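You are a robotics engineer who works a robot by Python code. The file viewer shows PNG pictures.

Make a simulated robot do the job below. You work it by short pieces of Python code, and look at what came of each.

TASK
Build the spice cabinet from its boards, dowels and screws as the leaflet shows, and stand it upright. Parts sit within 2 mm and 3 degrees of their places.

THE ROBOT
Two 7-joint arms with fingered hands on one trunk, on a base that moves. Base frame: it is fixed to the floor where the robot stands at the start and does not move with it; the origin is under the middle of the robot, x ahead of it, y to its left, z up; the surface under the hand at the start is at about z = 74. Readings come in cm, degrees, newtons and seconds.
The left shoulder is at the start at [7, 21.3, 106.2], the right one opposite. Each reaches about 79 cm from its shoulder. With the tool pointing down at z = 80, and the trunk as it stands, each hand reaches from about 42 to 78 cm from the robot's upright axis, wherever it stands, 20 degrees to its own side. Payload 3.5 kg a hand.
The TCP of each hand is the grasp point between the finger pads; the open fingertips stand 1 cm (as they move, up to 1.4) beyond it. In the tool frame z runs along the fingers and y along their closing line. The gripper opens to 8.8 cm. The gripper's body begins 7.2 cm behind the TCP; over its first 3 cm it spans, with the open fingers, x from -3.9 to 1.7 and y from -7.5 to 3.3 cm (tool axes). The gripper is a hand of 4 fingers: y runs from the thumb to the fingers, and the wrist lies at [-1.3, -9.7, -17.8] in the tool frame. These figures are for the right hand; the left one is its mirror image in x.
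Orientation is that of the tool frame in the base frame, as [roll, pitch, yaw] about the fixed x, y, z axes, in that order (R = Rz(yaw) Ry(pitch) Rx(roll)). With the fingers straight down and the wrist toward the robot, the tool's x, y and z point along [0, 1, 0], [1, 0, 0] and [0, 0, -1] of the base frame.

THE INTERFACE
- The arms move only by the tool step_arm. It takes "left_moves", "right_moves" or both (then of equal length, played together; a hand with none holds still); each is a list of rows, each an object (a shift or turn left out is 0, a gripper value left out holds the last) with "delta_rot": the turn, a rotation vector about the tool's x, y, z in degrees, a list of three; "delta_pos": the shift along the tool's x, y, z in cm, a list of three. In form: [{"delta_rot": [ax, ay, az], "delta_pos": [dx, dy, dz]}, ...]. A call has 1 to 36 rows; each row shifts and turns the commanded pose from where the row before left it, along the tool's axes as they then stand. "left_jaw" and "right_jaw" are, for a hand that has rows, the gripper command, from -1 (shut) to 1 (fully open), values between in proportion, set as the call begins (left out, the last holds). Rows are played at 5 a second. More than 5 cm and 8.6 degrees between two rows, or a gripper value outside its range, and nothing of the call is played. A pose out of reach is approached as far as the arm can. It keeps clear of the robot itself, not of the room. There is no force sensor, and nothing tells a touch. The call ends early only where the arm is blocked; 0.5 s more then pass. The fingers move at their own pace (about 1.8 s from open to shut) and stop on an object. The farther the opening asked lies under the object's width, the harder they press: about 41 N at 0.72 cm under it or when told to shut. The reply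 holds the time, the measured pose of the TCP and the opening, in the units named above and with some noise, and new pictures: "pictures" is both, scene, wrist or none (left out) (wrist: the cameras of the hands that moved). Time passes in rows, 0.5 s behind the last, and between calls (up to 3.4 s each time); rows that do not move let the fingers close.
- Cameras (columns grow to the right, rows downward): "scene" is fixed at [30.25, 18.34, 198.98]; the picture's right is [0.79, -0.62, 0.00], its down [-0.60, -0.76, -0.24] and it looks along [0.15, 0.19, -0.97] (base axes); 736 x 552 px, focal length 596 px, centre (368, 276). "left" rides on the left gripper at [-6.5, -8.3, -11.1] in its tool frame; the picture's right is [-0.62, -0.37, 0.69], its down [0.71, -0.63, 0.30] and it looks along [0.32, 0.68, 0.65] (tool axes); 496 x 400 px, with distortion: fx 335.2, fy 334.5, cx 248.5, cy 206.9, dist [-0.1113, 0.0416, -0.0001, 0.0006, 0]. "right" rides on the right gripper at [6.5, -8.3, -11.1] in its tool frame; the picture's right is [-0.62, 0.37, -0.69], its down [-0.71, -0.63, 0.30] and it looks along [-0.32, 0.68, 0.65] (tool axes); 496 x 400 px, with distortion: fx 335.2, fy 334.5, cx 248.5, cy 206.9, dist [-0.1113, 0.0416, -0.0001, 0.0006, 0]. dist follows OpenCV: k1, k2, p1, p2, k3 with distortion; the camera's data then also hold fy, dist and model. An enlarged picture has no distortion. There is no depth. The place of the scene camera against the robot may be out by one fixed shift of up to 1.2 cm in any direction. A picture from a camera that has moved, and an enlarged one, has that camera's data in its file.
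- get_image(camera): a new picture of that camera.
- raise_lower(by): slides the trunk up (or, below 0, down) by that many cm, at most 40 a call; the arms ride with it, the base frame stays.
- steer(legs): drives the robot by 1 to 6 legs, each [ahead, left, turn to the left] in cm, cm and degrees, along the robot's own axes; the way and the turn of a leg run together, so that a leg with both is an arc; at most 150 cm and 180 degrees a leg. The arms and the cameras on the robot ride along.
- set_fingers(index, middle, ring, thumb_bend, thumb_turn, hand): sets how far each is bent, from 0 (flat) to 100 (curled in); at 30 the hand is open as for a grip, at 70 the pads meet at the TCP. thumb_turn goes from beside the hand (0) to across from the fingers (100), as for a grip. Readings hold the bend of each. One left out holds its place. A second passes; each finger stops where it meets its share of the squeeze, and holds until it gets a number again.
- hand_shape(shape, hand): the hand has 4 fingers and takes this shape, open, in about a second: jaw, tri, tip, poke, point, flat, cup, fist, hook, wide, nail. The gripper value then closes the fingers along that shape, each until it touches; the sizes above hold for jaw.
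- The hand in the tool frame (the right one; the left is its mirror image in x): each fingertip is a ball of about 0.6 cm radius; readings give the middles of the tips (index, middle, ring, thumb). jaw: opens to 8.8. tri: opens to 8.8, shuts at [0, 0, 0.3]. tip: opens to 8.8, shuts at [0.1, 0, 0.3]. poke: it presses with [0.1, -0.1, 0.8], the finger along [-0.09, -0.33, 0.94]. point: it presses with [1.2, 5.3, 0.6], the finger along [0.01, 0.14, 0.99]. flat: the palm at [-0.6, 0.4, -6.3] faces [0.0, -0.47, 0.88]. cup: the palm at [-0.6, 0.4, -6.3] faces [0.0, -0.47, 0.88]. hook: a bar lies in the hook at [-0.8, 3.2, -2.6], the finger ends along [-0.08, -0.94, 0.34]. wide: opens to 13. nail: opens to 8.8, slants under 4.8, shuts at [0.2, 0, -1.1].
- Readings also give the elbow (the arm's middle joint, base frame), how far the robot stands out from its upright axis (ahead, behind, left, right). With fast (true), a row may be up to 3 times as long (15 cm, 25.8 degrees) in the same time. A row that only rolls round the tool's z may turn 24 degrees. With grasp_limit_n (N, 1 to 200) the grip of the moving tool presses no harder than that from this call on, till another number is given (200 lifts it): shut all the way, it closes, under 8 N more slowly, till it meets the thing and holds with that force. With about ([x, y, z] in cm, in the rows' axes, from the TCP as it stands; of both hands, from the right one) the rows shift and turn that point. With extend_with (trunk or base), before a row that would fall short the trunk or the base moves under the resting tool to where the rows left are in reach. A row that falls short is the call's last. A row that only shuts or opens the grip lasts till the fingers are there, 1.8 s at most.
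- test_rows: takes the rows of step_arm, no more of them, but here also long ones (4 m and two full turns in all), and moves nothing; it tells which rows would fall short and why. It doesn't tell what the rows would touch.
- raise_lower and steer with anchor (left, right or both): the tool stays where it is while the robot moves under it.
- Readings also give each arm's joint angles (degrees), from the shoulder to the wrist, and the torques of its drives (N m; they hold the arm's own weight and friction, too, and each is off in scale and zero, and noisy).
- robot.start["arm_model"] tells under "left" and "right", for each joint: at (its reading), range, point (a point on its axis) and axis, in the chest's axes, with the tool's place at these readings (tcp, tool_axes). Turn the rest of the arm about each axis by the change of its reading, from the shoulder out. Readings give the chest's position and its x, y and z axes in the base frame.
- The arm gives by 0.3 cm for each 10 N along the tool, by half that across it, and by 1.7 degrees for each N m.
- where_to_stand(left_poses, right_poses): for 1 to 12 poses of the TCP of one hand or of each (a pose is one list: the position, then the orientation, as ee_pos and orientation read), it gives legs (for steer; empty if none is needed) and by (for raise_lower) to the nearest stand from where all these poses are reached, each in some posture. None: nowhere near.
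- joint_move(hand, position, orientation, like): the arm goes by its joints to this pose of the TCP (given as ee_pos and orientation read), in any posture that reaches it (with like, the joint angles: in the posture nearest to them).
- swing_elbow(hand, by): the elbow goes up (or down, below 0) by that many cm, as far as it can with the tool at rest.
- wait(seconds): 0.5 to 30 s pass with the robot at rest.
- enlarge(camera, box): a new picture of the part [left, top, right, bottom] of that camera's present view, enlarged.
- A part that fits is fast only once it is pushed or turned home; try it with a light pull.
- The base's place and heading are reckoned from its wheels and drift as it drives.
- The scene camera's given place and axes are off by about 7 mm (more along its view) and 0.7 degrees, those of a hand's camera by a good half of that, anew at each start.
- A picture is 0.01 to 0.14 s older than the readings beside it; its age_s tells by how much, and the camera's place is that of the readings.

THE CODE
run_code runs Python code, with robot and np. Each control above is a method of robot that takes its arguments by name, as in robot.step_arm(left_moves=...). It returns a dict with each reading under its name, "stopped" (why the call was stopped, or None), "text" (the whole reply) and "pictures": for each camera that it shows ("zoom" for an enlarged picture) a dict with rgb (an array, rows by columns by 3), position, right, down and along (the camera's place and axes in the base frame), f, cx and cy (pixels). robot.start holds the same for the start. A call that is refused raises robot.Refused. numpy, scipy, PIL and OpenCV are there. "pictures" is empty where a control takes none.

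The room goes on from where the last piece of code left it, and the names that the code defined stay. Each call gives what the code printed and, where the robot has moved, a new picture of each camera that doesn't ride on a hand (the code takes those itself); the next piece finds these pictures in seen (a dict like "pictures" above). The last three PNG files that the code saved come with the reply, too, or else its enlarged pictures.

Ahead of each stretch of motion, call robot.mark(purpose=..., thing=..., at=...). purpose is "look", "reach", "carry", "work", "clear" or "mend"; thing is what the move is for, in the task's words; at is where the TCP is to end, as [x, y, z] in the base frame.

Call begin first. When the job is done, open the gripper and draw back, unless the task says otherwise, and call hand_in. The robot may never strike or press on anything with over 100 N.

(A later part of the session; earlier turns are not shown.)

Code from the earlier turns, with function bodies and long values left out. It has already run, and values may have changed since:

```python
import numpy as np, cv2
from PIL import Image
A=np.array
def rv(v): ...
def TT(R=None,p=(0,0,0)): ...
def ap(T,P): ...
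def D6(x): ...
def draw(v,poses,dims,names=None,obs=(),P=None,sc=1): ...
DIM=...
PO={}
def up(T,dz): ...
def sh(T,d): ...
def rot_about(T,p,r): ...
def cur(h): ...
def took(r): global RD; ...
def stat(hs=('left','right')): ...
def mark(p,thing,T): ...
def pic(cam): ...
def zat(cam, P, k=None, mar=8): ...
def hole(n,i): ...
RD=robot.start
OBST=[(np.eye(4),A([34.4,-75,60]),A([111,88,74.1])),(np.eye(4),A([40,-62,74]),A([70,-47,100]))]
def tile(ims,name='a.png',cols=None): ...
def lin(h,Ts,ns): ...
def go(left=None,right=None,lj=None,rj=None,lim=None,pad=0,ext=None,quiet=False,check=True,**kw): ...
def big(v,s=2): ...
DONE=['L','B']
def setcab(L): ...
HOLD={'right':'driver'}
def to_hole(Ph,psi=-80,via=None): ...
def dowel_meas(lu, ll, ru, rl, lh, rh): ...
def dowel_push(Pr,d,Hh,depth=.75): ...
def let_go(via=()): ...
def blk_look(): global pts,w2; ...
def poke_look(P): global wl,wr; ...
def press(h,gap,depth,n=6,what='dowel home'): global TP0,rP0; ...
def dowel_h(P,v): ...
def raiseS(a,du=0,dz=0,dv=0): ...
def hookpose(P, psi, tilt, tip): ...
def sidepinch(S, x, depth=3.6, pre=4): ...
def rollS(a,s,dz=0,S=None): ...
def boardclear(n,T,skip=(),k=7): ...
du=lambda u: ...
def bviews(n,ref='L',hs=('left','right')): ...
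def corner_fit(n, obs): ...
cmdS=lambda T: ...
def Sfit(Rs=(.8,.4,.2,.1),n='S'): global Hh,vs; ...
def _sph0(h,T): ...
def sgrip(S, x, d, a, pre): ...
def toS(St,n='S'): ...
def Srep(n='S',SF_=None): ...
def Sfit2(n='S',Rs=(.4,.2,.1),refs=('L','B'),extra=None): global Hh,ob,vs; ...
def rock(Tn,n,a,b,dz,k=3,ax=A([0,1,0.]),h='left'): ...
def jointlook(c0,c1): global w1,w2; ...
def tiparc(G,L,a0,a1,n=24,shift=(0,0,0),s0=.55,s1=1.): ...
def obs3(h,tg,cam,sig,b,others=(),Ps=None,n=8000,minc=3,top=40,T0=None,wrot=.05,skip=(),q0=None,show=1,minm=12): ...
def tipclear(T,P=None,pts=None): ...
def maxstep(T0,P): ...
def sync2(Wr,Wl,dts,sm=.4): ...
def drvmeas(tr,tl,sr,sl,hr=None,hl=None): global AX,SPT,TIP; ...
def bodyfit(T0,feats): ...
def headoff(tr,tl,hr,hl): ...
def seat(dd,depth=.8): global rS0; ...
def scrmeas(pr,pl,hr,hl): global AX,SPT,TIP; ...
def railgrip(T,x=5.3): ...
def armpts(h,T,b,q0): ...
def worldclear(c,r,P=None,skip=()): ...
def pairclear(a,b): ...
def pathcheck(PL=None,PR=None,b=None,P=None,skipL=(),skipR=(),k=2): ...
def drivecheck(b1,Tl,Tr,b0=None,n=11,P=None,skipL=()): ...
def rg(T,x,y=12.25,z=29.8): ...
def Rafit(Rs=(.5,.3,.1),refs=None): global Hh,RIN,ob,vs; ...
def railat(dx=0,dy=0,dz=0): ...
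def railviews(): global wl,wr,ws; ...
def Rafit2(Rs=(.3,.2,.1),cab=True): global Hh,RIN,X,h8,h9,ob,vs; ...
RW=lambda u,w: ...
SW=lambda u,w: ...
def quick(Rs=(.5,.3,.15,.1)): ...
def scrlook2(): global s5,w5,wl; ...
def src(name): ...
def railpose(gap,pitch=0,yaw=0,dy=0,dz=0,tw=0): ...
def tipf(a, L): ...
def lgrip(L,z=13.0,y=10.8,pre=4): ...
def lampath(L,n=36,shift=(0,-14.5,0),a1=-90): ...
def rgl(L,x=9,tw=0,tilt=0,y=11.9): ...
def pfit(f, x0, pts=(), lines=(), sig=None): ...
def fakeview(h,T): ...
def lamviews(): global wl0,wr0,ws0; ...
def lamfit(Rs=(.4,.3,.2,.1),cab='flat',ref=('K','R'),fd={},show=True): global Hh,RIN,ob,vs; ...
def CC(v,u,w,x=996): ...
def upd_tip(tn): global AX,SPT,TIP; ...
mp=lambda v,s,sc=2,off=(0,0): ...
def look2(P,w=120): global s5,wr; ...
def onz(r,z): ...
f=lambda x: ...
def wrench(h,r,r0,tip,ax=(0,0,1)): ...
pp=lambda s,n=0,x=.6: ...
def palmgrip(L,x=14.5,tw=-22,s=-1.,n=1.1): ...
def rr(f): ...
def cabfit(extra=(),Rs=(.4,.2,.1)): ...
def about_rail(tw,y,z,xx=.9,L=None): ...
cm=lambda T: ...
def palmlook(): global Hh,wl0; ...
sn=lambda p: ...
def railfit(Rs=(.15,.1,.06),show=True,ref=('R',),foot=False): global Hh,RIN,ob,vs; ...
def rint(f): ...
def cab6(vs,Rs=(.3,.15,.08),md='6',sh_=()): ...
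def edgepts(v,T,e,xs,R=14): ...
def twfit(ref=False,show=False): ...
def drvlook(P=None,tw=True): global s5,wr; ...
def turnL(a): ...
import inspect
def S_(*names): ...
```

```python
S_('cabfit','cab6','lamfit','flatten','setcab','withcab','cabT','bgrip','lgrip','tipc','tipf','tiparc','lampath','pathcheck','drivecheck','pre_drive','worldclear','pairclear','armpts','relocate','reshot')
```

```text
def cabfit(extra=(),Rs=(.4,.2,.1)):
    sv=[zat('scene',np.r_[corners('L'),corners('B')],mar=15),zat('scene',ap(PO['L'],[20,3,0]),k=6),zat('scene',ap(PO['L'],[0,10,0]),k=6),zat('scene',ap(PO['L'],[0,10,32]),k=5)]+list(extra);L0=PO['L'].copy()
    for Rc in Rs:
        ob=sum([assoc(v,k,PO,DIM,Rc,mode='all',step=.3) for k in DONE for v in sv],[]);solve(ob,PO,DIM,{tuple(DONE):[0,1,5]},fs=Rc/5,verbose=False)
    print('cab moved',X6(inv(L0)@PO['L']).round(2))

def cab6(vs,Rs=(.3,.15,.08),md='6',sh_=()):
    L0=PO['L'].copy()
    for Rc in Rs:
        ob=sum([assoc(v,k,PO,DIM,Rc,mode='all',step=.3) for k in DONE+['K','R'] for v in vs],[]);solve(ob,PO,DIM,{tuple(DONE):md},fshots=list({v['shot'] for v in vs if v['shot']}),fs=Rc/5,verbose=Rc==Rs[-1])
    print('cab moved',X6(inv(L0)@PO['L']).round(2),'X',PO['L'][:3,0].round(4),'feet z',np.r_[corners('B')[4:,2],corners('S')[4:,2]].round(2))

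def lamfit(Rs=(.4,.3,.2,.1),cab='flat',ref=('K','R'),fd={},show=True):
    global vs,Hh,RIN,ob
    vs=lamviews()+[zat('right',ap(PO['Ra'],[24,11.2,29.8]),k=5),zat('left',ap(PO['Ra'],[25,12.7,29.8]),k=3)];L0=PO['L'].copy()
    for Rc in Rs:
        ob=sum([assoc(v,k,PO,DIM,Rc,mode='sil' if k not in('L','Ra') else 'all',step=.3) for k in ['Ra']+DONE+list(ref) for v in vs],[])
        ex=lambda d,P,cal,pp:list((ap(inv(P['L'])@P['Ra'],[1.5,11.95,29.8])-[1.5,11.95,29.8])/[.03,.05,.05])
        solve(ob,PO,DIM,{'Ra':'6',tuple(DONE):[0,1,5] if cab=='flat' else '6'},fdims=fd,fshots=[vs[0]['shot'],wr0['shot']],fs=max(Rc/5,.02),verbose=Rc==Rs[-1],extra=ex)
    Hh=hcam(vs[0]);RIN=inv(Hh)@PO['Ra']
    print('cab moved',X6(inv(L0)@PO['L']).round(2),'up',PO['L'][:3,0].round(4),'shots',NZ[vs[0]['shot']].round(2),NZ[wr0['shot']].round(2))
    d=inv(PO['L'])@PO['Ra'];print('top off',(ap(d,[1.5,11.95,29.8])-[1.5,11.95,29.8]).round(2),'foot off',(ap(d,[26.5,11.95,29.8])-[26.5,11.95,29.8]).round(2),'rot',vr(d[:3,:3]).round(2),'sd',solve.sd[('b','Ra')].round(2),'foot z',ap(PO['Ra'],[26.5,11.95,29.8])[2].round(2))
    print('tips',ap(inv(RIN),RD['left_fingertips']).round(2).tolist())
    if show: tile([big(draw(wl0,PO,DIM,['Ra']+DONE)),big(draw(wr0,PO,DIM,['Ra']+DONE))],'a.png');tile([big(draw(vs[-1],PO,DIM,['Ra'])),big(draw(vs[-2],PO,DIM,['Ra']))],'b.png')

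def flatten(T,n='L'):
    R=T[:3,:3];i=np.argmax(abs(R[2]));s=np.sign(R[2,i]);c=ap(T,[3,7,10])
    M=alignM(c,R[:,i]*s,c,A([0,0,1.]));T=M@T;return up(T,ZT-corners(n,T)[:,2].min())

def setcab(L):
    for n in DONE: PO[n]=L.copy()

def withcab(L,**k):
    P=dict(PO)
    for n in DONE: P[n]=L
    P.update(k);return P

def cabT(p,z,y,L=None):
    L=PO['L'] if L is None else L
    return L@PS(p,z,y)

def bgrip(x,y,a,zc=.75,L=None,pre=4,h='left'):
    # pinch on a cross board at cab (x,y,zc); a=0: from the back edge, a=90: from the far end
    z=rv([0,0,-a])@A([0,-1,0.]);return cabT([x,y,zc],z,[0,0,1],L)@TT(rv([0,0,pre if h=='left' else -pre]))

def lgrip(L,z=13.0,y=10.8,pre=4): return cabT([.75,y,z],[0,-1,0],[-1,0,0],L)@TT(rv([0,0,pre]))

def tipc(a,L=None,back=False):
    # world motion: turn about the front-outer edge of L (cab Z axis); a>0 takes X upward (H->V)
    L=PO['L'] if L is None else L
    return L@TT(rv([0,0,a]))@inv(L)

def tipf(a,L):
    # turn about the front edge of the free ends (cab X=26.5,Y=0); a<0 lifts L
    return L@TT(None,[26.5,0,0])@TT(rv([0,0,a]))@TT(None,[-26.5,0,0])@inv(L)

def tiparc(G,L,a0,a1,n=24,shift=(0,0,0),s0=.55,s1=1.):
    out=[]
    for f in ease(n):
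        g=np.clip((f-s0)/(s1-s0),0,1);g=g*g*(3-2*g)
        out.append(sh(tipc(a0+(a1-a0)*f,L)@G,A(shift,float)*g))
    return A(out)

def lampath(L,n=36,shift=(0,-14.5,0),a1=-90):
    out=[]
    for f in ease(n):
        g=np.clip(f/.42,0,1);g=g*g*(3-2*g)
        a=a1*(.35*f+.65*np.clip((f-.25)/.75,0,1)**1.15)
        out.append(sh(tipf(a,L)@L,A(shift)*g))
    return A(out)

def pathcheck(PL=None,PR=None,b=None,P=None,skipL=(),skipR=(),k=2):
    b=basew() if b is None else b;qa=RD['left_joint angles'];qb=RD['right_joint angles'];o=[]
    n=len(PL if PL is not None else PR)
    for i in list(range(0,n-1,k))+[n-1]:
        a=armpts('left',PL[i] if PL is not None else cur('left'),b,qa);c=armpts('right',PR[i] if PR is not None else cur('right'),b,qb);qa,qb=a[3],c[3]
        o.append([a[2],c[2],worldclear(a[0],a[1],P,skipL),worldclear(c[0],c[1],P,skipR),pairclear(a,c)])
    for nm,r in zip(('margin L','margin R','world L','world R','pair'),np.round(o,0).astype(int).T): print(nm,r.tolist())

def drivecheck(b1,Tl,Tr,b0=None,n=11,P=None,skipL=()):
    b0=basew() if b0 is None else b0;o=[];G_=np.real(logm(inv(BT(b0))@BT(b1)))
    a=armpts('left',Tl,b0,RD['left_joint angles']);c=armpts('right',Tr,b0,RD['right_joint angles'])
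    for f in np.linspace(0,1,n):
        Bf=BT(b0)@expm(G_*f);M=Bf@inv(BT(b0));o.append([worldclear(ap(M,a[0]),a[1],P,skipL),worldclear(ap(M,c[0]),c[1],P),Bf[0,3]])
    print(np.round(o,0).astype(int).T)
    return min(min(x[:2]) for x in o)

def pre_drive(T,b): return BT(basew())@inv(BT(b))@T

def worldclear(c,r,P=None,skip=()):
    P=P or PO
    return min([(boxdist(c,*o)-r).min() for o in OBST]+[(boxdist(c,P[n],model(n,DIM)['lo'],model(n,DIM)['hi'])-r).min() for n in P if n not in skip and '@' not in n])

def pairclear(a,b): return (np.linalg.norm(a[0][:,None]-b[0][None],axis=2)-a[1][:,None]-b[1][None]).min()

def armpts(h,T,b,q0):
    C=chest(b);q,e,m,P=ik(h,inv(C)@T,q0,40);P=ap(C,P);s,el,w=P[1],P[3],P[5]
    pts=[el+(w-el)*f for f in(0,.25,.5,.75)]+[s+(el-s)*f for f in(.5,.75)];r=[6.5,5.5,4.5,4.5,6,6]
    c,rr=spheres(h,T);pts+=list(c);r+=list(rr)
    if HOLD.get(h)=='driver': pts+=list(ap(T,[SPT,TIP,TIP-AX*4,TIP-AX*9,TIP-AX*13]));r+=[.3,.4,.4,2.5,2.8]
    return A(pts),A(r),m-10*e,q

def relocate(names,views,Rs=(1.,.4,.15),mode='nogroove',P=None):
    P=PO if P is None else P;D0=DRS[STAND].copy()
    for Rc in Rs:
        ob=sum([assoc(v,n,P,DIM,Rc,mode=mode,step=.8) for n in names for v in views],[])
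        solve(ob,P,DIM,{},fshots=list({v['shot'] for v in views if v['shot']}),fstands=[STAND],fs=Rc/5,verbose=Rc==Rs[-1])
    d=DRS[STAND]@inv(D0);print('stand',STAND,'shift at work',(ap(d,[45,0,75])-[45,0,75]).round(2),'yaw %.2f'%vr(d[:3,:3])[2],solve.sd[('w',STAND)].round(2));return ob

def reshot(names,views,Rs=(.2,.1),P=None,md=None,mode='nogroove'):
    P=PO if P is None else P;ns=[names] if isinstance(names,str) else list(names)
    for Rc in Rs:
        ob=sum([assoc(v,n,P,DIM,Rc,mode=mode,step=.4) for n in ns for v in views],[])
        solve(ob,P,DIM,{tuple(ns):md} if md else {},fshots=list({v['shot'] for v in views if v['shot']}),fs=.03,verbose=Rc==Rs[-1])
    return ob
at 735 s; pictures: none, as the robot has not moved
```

```python
s=pic('scene')
print(PO.keys(),DONE,OBST if 'OBST' in globals() else None)
for k,v in PO.items(): print(k,np.round(D6(v),2) if 'D6' in globals() else v)
from PIL import Image
Image.fromarray(draw(s,PO,DIM,names=[k for k in PO if k!='blk' and k in 'L B S Ra T R K'.split()],sc=2)).save('a.png')
stat()
```

```text
dict_keys(['L', 'R', 'B', 'T', 'S', 'Ra', 'K', 'blk']) ['L', 'B', 'S', 'Ra'] [(array([[1., 0., 0., 0.],
       [0., 1., 0., 0.],
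       [0., 0., 1., 0.],
       [0., 0., 0., 1.]]), array([ 34.4, -75. ,  60. ]), array([111. ,  88. ,  74.1])), (array([[1., 0., 0., 0.],
       [0., 1., 0., 0.],
       [0., 0., 1., 0.],
       [0., 0., 0., 1.]]), array([ 40, -62,  74]), array([ 70, -47, 100])), (array([[ 0.54127366,  0.        , -0.8408465 , 85.        ],
       [ 0.        ,  1.        ,  0.        , 23.        ],
       [ 0.8408465 ,  0.        ,  0.54127366, 73.98455114],
       [ 0.        ,  0.        ,  0.        ,  1.        ]]), array([ 0. ,  0. , -0.3]), array([29.5, 41.7,  0.3]))]
Traceback (most recent call last):
  File "code385", line 3, in <module>
    for k,v in PO.items(): print(k,np.round(D6(v),2) if 'D6' in globals() else v)
                                            ~~^^^
ValueError: Expected `rot_vec` to have shape (3,) or (N, 3), got (1, 4)
at 735 s; pictures: none, as the robot has not moved
```

```python
s=pic('scene')
for k,v in PO.items(): print(k,v[:3,3].round(2),v[:3,:3].round(3).T.tolist())
Image.fromarray(draw(s,PO,DIM,names='L B S Ra T R K'.split(),sc=2)).save('a.png')
stat()
print(DIM)
```

```text
L [ 35.73  14.56 100.48] [[-0.0, 0.004, -1.0], [0.127, 0.992, 0.004], [0.992, -0.127, -0.001]]
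R [ 80.89   6.7  101.98] [[0.0, 0.0, -1.0], [1.0, 0.001, 0.0], [0.001, -1.0, 0.0]]
B [ 35.73  14.56 100.48] [[-0.0, 0.004, -1.0], [0.127, 0.992, 0.004], [0.992, -0.127, -0.001]]
T [ 77.08  68.9  107.98] [[-1.0, 0.0, 0.0], [0.0, 1.0, 0.0], [0.0, 0.0, -1.0]]
S [ 35.73  14.56 100.48] [[-0.0, 0.004, -1.0], [0.127, 0.992, 0.004], [0.992, -0.127, -0.001]]
Ra [ 35.73  14.56 100.48] [[-0.0, 0.004, -1.0], [0.127, 0.992, 0.004], [0.992, -0.127, -0.001]]
K [54.36 29.15 87.18] [[1.0, 0.01, 0.0], [0.0, 0.0, -1.0], [-0.01, 1.0, 0.0]]
blk [45.3  66.27 73.98] [[0.99, 0.141, 0.0], [-0.141, 0.99, 0.0], [0.0, 0.0, 1.0]]
left t 735 p [69.56 18.48 87.64] dp [ 0.48 -0.05  0.1 ] dr [ 0.19 -0.05 -0.55] open 9.88 q [45, 38, 92, 90, -37, -6, -28] elb [37. 52. 92.]
right t 735 p [ 65.88  22.8  120.99] dp [0.4  0.08 0.16] dr [0.13 0.19 0.2 ] open 2.53 q [138, -5, 64, 39, 54, -72, -92] elb [ 43.  -1. 131.]
{'t': 1.5, 'D': 14.0, 'H': 34.0, 'W': 25.0, 'g0': 12.85, 'g1': 13.25, 'yd': 3.5, 'yd2': 3.5, 'ys': 9.0, 'ys2': 9.0, 'y1': 3.0, 'y2': 10.1, 'zs': 15.75, 'yr': 11.95, 'zr': 29.8, 's0': 0.47, 's1': 12.63, 'rw': np.float64(4.985629685039487), 'kw': 26.0, 'kh': 32.0, 'kt': 0.3, 'bw': np.float64(6.218496959241859), 'bl': np.float64(21.062302097273978), 'bh': np.float64(3.0581653214331164), 'da': np.float64(3.9282914277809122), 'db': np.float64(4.0069857826025554), 'dl': np.float64(10.604428392435722), 'rt': np.float64(1.344494679101895)}
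at 735 s; pictures: a.png
```

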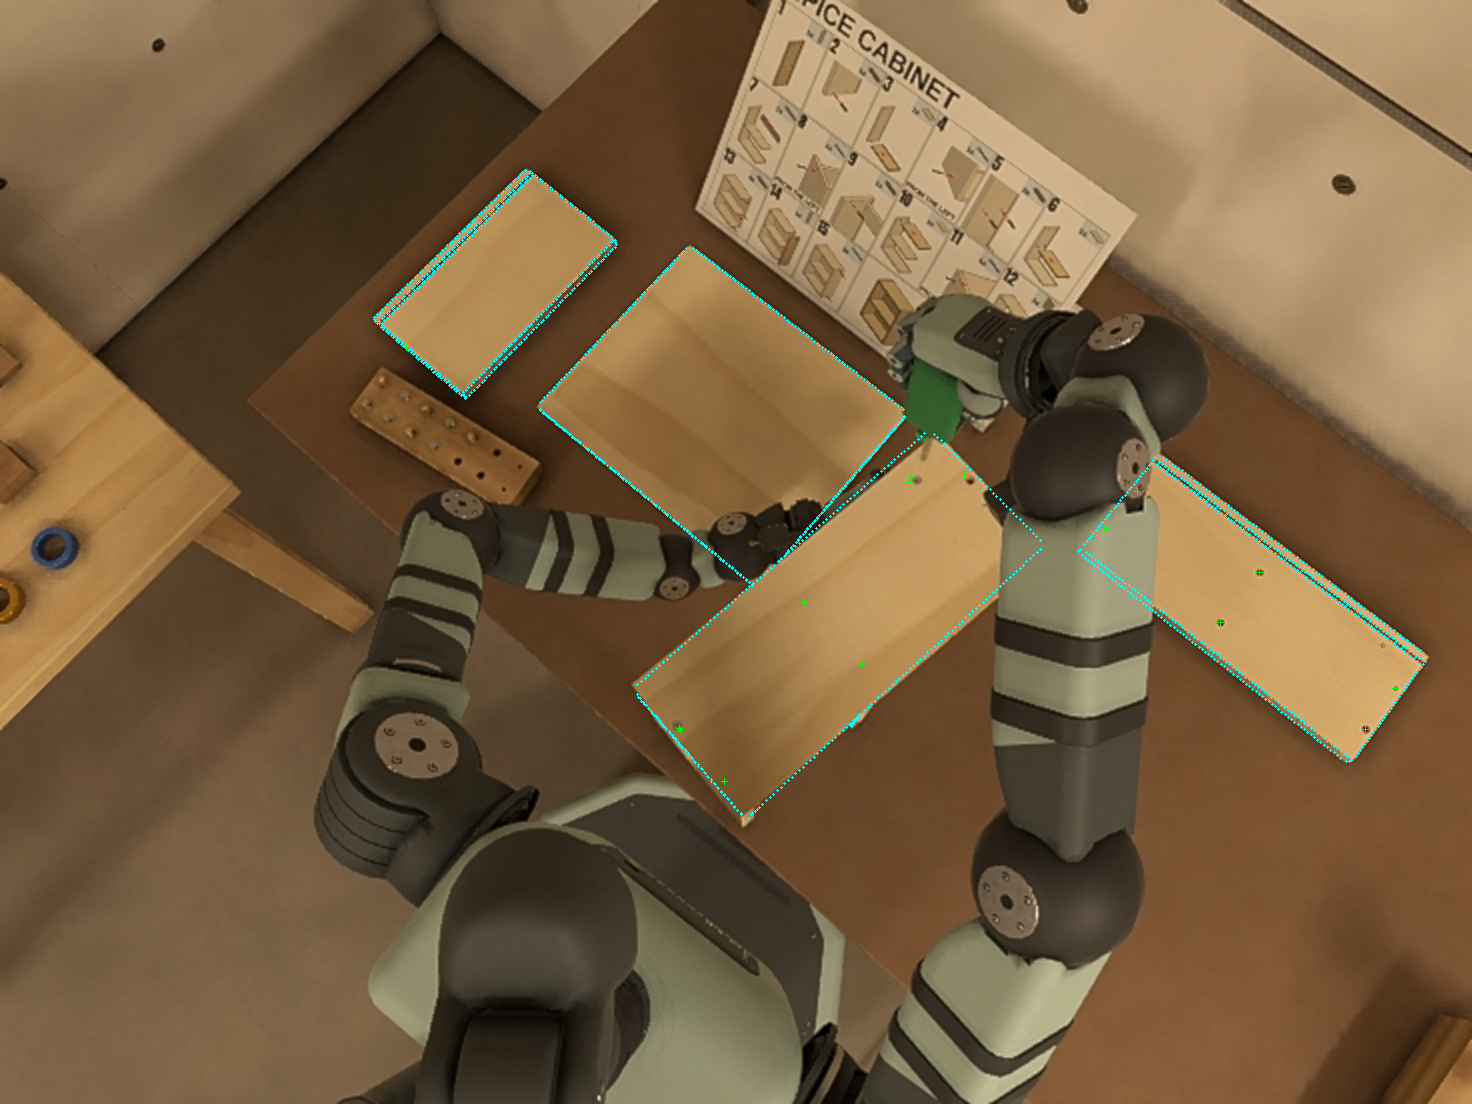

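```python
S_('reach','ik','chest','jpath','jmove','PS','dirv','spheres','to_dowel','take_dowel','to_hole','dowel_meas','dowel_push','let_go','pokepose','press','rock','dowel_h','blk_look','shift_from','dowel_top','hookpose','sgrip','sidepinch','Sfit2','toS','Srep','bviews','model')
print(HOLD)
```

```text
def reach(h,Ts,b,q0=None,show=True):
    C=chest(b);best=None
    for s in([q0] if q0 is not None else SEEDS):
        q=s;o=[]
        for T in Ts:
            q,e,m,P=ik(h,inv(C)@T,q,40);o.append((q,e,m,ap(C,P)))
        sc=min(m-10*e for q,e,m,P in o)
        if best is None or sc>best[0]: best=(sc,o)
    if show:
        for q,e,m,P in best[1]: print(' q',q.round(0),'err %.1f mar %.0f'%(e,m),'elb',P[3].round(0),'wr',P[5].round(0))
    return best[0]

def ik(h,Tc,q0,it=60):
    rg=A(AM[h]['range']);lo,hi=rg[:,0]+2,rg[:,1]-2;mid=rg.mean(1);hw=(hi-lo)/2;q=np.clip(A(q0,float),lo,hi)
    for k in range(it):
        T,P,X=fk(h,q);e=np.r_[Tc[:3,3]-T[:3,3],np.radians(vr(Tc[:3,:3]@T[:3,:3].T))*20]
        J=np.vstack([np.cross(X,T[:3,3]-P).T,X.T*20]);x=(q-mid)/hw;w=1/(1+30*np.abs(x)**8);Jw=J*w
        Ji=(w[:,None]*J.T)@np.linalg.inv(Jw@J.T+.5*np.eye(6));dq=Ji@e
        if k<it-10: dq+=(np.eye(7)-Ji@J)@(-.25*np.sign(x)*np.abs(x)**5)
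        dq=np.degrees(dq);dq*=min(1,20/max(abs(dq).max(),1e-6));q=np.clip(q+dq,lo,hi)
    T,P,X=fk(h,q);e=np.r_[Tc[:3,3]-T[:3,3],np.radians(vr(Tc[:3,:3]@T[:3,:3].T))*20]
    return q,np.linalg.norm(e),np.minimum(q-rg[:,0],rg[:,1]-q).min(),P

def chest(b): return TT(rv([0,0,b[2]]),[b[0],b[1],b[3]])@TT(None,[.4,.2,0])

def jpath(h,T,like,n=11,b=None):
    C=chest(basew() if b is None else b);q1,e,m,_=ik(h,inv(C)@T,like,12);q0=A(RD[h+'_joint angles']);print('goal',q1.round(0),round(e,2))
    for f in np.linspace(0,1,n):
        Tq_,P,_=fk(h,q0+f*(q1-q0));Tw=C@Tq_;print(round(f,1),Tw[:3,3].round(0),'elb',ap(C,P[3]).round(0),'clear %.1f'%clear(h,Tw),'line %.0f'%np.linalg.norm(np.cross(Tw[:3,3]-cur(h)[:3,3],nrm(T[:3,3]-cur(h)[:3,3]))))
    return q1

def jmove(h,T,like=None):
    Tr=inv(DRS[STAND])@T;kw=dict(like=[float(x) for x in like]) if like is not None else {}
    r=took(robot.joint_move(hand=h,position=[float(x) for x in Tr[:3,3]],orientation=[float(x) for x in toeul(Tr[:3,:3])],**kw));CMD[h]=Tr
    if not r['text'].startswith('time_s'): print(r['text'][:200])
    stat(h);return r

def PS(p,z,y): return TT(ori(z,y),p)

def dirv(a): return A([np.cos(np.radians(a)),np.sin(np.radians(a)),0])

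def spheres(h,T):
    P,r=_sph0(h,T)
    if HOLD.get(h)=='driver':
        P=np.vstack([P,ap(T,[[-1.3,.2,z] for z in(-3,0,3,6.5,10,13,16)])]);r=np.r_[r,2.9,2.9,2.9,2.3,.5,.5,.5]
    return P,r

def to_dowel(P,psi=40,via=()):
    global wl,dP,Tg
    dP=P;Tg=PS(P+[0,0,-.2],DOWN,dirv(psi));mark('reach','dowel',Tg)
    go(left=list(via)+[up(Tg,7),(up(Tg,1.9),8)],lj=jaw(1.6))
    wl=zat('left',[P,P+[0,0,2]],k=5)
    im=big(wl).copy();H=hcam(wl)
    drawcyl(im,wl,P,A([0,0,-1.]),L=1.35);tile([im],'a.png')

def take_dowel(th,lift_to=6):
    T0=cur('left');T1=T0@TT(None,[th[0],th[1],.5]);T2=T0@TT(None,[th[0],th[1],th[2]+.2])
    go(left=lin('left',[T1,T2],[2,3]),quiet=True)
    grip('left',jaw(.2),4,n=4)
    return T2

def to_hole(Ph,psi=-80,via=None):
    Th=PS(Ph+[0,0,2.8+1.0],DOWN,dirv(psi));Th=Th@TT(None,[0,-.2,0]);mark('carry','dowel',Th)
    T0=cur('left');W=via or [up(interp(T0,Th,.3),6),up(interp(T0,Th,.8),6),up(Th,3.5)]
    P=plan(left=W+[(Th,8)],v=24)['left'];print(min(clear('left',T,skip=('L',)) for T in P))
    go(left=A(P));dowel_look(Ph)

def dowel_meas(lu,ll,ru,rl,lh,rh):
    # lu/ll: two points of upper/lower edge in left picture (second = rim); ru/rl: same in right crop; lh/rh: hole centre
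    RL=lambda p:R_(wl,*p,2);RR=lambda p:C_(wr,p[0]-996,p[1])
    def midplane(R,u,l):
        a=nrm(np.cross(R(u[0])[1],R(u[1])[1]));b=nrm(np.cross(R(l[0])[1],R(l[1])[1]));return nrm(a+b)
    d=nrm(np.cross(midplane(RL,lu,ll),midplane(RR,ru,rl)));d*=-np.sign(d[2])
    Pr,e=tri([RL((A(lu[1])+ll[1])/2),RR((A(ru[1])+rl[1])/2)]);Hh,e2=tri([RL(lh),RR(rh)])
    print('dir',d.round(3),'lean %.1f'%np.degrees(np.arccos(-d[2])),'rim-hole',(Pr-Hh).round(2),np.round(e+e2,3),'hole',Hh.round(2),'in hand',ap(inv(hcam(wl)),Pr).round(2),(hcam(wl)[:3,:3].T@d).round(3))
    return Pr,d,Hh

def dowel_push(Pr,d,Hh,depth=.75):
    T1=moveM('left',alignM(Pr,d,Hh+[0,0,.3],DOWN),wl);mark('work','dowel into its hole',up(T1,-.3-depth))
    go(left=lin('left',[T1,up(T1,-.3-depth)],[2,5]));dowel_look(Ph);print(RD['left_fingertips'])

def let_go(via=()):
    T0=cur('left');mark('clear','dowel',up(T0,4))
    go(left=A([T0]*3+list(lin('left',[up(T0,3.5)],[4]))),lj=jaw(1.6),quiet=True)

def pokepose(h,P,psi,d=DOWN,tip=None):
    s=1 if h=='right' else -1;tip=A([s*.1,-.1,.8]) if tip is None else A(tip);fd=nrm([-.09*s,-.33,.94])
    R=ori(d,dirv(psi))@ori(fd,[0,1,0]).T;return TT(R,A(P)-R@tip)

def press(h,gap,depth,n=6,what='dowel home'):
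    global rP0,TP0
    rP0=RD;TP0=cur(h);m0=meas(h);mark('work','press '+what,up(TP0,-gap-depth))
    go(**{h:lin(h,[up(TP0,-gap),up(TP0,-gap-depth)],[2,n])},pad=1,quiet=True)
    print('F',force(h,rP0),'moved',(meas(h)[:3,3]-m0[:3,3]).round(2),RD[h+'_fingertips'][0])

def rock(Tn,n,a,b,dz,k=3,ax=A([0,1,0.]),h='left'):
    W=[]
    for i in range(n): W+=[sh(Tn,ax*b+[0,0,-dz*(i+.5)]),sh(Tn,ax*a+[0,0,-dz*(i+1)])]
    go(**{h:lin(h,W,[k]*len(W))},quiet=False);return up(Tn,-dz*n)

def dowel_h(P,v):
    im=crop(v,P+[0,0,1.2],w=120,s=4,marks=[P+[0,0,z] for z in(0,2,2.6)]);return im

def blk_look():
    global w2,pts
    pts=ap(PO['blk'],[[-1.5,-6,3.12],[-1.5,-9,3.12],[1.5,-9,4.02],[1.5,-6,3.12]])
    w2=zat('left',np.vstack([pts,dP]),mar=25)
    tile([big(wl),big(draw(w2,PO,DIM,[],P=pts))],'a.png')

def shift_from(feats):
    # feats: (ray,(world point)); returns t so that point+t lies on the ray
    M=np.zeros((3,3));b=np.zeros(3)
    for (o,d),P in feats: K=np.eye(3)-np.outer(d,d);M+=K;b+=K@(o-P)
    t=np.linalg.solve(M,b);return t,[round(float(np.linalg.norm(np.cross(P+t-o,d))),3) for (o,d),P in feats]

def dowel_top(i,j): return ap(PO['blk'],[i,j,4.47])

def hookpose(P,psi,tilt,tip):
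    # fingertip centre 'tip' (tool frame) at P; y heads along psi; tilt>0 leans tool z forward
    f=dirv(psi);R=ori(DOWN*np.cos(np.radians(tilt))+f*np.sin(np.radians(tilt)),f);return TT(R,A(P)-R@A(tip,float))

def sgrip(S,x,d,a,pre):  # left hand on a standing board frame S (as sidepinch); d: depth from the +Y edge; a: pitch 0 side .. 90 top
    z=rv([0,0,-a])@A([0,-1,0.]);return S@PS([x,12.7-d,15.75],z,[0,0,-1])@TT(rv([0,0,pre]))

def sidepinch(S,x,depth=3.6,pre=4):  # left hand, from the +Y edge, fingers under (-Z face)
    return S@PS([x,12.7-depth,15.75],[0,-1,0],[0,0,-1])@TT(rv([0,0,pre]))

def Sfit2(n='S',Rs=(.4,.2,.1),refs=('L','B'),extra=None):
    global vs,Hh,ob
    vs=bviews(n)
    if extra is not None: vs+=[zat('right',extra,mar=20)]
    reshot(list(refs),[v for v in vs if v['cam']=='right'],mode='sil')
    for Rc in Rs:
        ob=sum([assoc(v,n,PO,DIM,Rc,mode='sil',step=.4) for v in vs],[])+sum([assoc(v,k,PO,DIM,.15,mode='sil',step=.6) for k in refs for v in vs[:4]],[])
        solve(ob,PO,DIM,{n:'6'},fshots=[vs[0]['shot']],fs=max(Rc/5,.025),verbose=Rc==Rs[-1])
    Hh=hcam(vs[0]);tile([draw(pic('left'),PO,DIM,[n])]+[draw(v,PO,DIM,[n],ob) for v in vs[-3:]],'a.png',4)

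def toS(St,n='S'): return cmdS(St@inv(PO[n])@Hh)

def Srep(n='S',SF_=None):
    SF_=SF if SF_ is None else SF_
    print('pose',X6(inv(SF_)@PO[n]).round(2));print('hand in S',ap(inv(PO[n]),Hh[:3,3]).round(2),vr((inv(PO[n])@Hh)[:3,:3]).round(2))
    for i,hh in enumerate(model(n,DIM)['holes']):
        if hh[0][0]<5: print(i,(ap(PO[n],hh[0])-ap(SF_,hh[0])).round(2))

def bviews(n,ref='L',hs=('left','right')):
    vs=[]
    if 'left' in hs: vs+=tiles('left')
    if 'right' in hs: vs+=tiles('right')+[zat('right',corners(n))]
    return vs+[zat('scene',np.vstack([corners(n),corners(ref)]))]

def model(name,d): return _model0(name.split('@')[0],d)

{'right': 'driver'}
at 735 s; pictures: none, as the robot has not moved
```

```python
L0=PO['L'].copy()
setcab(sh(L0,[-.1,.3,0]))
v1=zat('scene',ap(PO['L'],[0,10,32]),k=6);v2=zat('scene',ap(PO['L'],[0,7,1]),k=5)
wl=pic('left');wr=pic('right')
setcab(L0)
tile([draw(v1,PO,DIM,DONE),draw(v2,PO,DIM,DONE)],'a.png')
tile([big(draw(wl,PO,DIM,DONE)),big(draw(wr,PO,DIM,DONE))],'b.png')
S_('pfit','palmgrip','pp','tile','big','R_','onz','CC')
```

```text
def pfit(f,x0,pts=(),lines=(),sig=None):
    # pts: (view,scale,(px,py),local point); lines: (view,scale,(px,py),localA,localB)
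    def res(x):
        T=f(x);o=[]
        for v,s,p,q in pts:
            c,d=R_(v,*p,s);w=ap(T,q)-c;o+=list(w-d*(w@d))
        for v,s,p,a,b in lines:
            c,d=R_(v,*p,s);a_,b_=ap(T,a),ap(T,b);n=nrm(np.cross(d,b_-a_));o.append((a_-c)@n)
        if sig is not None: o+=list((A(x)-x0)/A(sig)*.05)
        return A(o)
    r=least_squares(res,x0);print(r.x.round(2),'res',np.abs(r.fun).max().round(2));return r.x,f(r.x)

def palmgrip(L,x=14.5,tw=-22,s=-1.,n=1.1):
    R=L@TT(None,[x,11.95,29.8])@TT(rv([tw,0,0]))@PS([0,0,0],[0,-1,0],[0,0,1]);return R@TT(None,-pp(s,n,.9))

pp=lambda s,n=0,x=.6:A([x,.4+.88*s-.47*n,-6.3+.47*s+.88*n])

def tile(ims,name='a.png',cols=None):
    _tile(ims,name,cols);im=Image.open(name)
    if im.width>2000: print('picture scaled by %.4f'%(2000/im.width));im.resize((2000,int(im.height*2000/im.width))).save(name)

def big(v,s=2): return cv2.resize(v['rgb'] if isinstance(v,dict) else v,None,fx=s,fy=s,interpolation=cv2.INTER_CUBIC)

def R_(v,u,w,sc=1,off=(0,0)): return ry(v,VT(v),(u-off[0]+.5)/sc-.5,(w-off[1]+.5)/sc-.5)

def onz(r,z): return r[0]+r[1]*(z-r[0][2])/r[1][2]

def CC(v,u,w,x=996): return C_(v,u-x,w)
at 735 s; pictures: a.png, b.png
```

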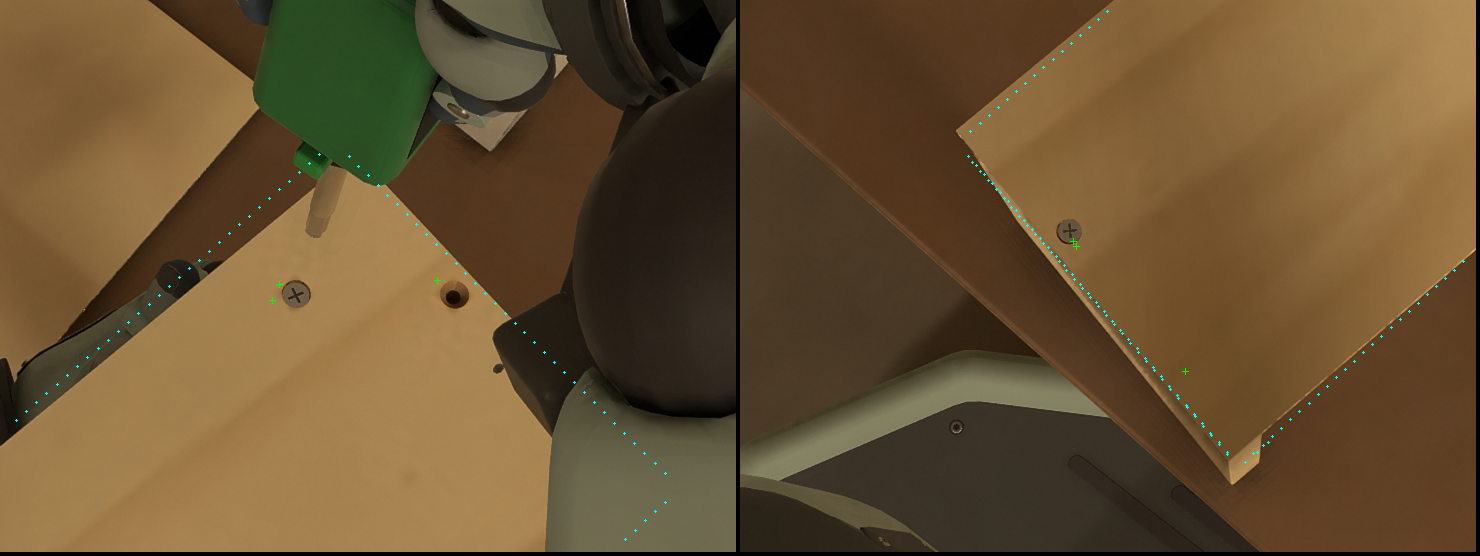

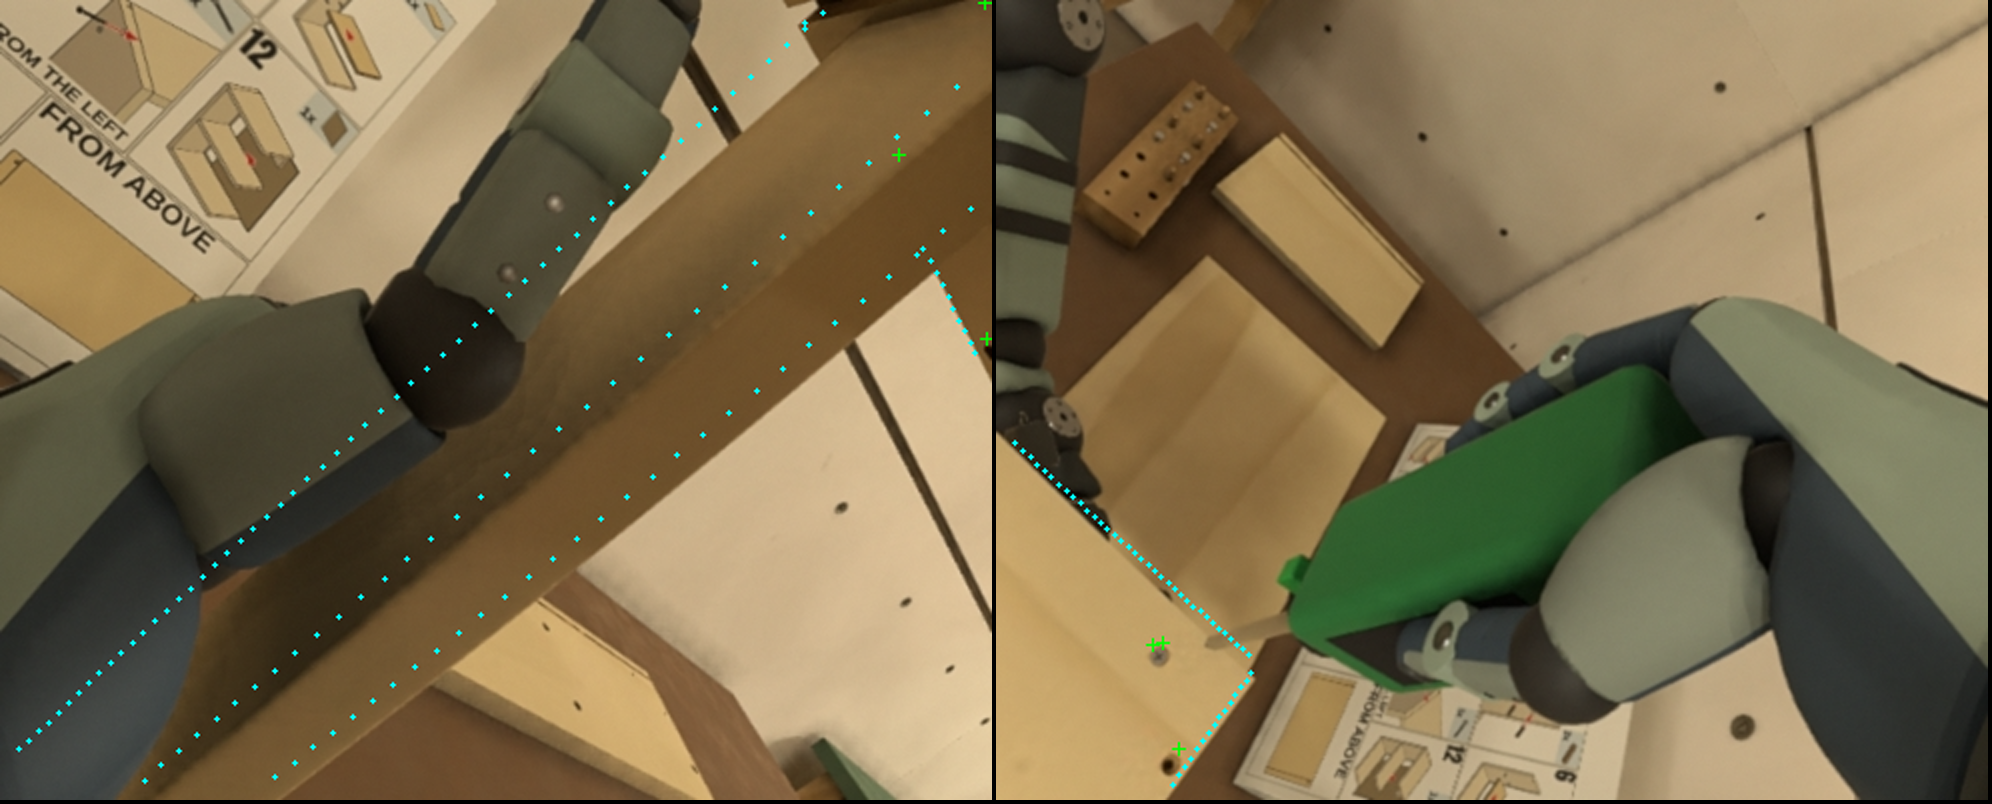

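```python
f=lambda x:sh(rot_about(L0[:3,3],[0,0,x[2]])@L0,[x[0],x[1],0]) if False else TT(rv([0,0,x[2]])@L0[:3,:3],L0[:3,3]+[x[0],x[1],0])
x,L=pfit(f,A([0,0,0.]),pts=[(v1,1,(295,294),[0,11.95,29.8]),(v1,1,(454,294),[0,9,33.25]),(v2,1,(1069-740,231),[0,9,.75]),(v2,1,(956-740,131),[0,14,0]),(v2,1,(1229-740,460),[0,0,0])])
setcab(L);cabfit(Rs=(.15,.08))
print(PO['L'].round(3))
v1=zat('scene',ap(PO['L'],[0,10,32]),k=6);v2=zat('scene',ap(PO['L'],[0,7,1]),k=5)
tile([draw(v1,PO,DIM,DONE),draw(v2,PO,DIM,DONE)],'a.png')
import linecache
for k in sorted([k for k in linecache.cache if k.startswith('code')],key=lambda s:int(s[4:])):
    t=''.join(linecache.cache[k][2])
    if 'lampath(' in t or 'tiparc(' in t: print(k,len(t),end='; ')
```

```text
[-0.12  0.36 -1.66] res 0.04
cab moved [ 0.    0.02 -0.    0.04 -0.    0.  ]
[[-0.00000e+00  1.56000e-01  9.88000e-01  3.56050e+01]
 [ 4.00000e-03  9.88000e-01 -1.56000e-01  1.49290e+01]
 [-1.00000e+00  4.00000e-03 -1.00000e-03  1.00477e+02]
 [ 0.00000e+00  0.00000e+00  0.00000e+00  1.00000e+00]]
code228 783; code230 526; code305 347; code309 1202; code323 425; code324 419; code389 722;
at 735 s; pictures: a.png
```

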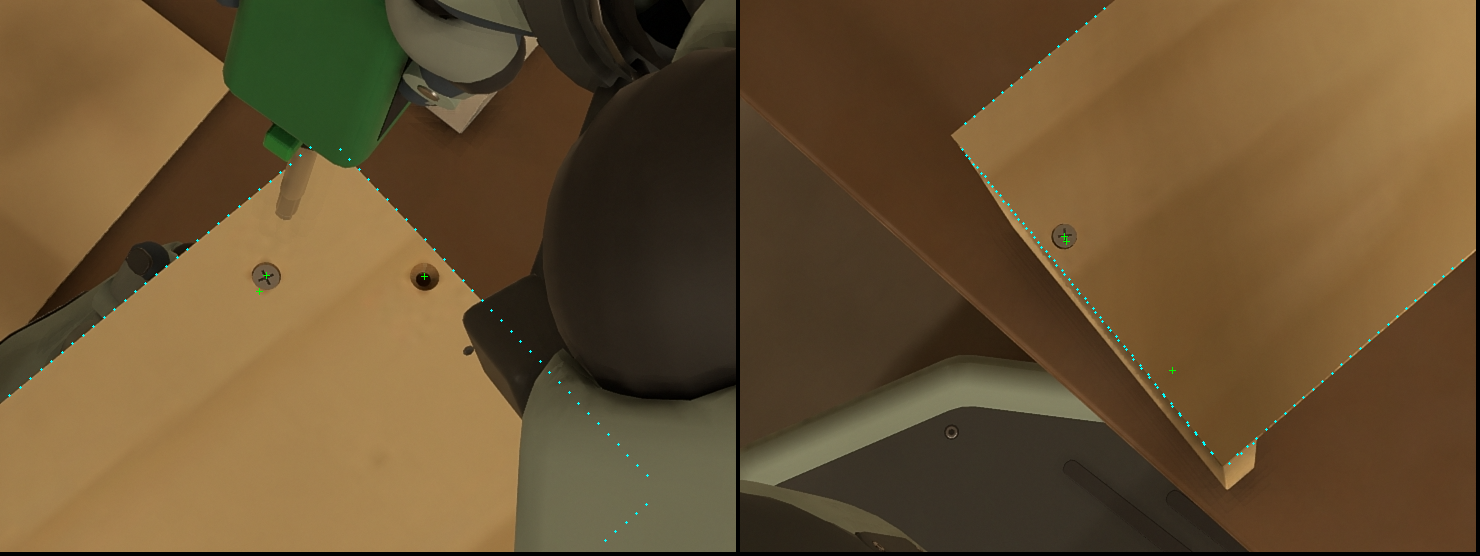

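```python
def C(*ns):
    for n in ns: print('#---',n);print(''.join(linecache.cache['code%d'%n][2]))
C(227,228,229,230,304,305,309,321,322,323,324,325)
```

```text
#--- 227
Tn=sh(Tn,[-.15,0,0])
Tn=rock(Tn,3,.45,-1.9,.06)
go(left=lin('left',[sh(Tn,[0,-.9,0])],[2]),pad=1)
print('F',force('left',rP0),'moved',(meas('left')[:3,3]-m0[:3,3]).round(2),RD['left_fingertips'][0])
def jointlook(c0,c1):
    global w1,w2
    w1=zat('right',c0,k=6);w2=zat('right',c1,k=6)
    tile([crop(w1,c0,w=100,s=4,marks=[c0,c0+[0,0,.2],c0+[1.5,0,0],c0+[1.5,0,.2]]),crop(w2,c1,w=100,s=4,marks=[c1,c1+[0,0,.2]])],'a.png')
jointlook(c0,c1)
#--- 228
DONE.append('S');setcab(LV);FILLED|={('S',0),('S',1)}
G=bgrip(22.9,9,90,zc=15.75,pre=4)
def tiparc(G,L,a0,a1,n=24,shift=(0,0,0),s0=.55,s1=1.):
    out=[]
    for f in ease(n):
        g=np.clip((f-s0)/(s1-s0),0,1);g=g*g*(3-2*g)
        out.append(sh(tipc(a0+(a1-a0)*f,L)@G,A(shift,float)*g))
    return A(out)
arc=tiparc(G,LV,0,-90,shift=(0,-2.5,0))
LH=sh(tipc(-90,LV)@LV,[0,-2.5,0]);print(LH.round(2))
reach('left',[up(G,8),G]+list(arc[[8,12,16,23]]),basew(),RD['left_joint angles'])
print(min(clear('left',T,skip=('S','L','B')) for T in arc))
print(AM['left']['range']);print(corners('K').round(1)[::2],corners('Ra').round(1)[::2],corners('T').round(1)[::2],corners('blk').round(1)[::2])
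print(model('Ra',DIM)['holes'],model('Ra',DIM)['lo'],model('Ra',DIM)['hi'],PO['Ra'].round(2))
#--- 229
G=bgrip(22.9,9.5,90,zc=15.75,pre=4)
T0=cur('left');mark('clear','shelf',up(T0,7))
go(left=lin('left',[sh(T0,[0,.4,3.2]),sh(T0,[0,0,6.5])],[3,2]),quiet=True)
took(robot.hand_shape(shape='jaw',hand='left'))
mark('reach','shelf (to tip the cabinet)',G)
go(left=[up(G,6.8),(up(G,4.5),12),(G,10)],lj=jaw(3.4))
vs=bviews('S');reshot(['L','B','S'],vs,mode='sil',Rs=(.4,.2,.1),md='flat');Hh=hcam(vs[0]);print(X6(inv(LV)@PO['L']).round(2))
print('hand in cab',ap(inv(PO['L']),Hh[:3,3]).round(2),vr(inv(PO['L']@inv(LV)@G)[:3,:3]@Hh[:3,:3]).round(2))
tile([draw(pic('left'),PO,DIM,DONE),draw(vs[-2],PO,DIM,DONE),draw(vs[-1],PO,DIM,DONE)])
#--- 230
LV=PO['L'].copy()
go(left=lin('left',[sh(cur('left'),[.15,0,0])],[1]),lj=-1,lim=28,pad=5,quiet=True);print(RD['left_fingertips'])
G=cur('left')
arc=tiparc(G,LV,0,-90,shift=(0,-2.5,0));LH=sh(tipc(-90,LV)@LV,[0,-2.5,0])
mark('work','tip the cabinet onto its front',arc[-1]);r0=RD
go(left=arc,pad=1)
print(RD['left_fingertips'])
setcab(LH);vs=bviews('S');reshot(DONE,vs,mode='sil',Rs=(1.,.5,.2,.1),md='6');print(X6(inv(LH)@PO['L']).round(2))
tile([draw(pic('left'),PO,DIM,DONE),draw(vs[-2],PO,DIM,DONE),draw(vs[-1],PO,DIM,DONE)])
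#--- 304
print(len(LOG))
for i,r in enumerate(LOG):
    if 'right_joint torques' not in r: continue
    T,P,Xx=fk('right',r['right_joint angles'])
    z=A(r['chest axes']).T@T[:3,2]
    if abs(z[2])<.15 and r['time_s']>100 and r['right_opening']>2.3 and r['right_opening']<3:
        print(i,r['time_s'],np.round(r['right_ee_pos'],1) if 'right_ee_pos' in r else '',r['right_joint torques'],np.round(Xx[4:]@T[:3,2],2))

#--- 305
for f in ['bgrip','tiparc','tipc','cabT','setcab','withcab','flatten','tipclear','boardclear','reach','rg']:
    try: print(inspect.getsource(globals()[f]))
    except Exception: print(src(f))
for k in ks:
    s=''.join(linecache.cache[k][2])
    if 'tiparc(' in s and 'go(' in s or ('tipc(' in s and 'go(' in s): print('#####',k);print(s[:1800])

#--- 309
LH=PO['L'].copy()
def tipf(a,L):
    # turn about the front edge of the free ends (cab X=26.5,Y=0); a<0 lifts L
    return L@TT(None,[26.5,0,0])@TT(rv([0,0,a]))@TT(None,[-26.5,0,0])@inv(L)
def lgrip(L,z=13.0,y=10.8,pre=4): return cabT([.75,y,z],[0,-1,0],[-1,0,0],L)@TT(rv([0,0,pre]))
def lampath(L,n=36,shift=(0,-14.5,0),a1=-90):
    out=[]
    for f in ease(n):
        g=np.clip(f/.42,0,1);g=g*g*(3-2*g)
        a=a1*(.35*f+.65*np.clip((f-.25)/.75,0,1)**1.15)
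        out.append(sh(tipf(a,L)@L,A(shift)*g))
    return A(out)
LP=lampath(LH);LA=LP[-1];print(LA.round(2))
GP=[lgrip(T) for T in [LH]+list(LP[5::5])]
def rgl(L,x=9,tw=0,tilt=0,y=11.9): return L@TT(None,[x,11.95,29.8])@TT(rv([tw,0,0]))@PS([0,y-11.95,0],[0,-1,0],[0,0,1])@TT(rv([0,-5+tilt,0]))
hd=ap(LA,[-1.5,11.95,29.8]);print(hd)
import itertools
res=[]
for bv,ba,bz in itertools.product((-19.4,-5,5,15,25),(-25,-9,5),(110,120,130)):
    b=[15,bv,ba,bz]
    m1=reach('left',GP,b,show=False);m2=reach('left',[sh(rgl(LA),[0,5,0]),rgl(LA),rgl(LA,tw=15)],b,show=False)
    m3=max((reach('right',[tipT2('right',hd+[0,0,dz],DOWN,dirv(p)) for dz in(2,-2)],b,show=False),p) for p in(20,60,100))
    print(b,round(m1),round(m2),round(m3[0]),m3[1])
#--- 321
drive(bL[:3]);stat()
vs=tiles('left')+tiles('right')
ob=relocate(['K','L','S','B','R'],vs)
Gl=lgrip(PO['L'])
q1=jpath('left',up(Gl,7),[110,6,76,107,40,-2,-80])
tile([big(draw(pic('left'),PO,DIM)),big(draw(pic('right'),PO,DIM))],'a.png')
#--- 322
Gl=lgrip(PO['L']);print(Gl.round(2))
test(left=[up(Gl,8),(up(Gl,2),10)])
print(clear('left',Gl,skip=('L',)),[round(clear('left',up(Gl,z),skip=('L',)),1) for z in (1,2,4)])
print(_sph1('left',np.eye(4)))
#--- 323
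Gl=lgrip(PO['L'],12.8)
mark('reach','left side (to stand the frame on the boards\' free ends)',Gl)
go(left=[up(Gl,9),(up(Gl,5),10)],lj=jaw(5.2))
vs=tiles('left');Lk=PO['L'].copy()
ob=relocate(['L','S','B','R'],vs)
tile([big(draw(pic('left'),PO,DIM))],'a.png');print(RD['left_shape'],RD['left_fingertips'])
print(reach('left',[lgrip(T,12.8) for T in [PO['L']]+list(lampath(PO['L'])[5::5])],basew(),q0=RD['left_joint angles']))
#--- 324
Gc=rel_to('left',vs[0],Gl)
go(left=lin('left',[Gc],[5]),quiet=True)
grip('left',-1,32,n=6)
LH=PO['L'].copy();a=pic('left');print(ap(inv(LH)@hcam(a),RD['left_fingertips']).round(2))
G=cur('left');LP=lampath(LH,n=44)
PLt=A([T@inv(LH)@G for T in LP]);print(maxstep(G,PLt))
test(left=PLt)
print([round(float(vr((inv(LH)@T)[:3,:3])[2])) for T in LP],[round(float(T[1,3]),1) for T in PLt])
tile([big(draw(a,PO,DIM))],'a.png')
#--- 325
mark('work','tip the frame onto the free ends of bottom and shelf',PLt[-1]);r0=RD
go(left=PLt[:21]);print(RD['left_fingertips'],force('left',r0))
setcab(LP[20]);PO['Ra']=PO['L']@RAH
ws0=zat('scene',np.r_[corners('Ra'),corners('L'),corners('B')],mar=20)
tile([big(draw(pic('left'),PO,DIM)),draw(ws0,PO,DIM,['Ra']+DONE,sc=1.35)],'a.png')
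at 735 s; pictures: none, as the robot has not moved
```

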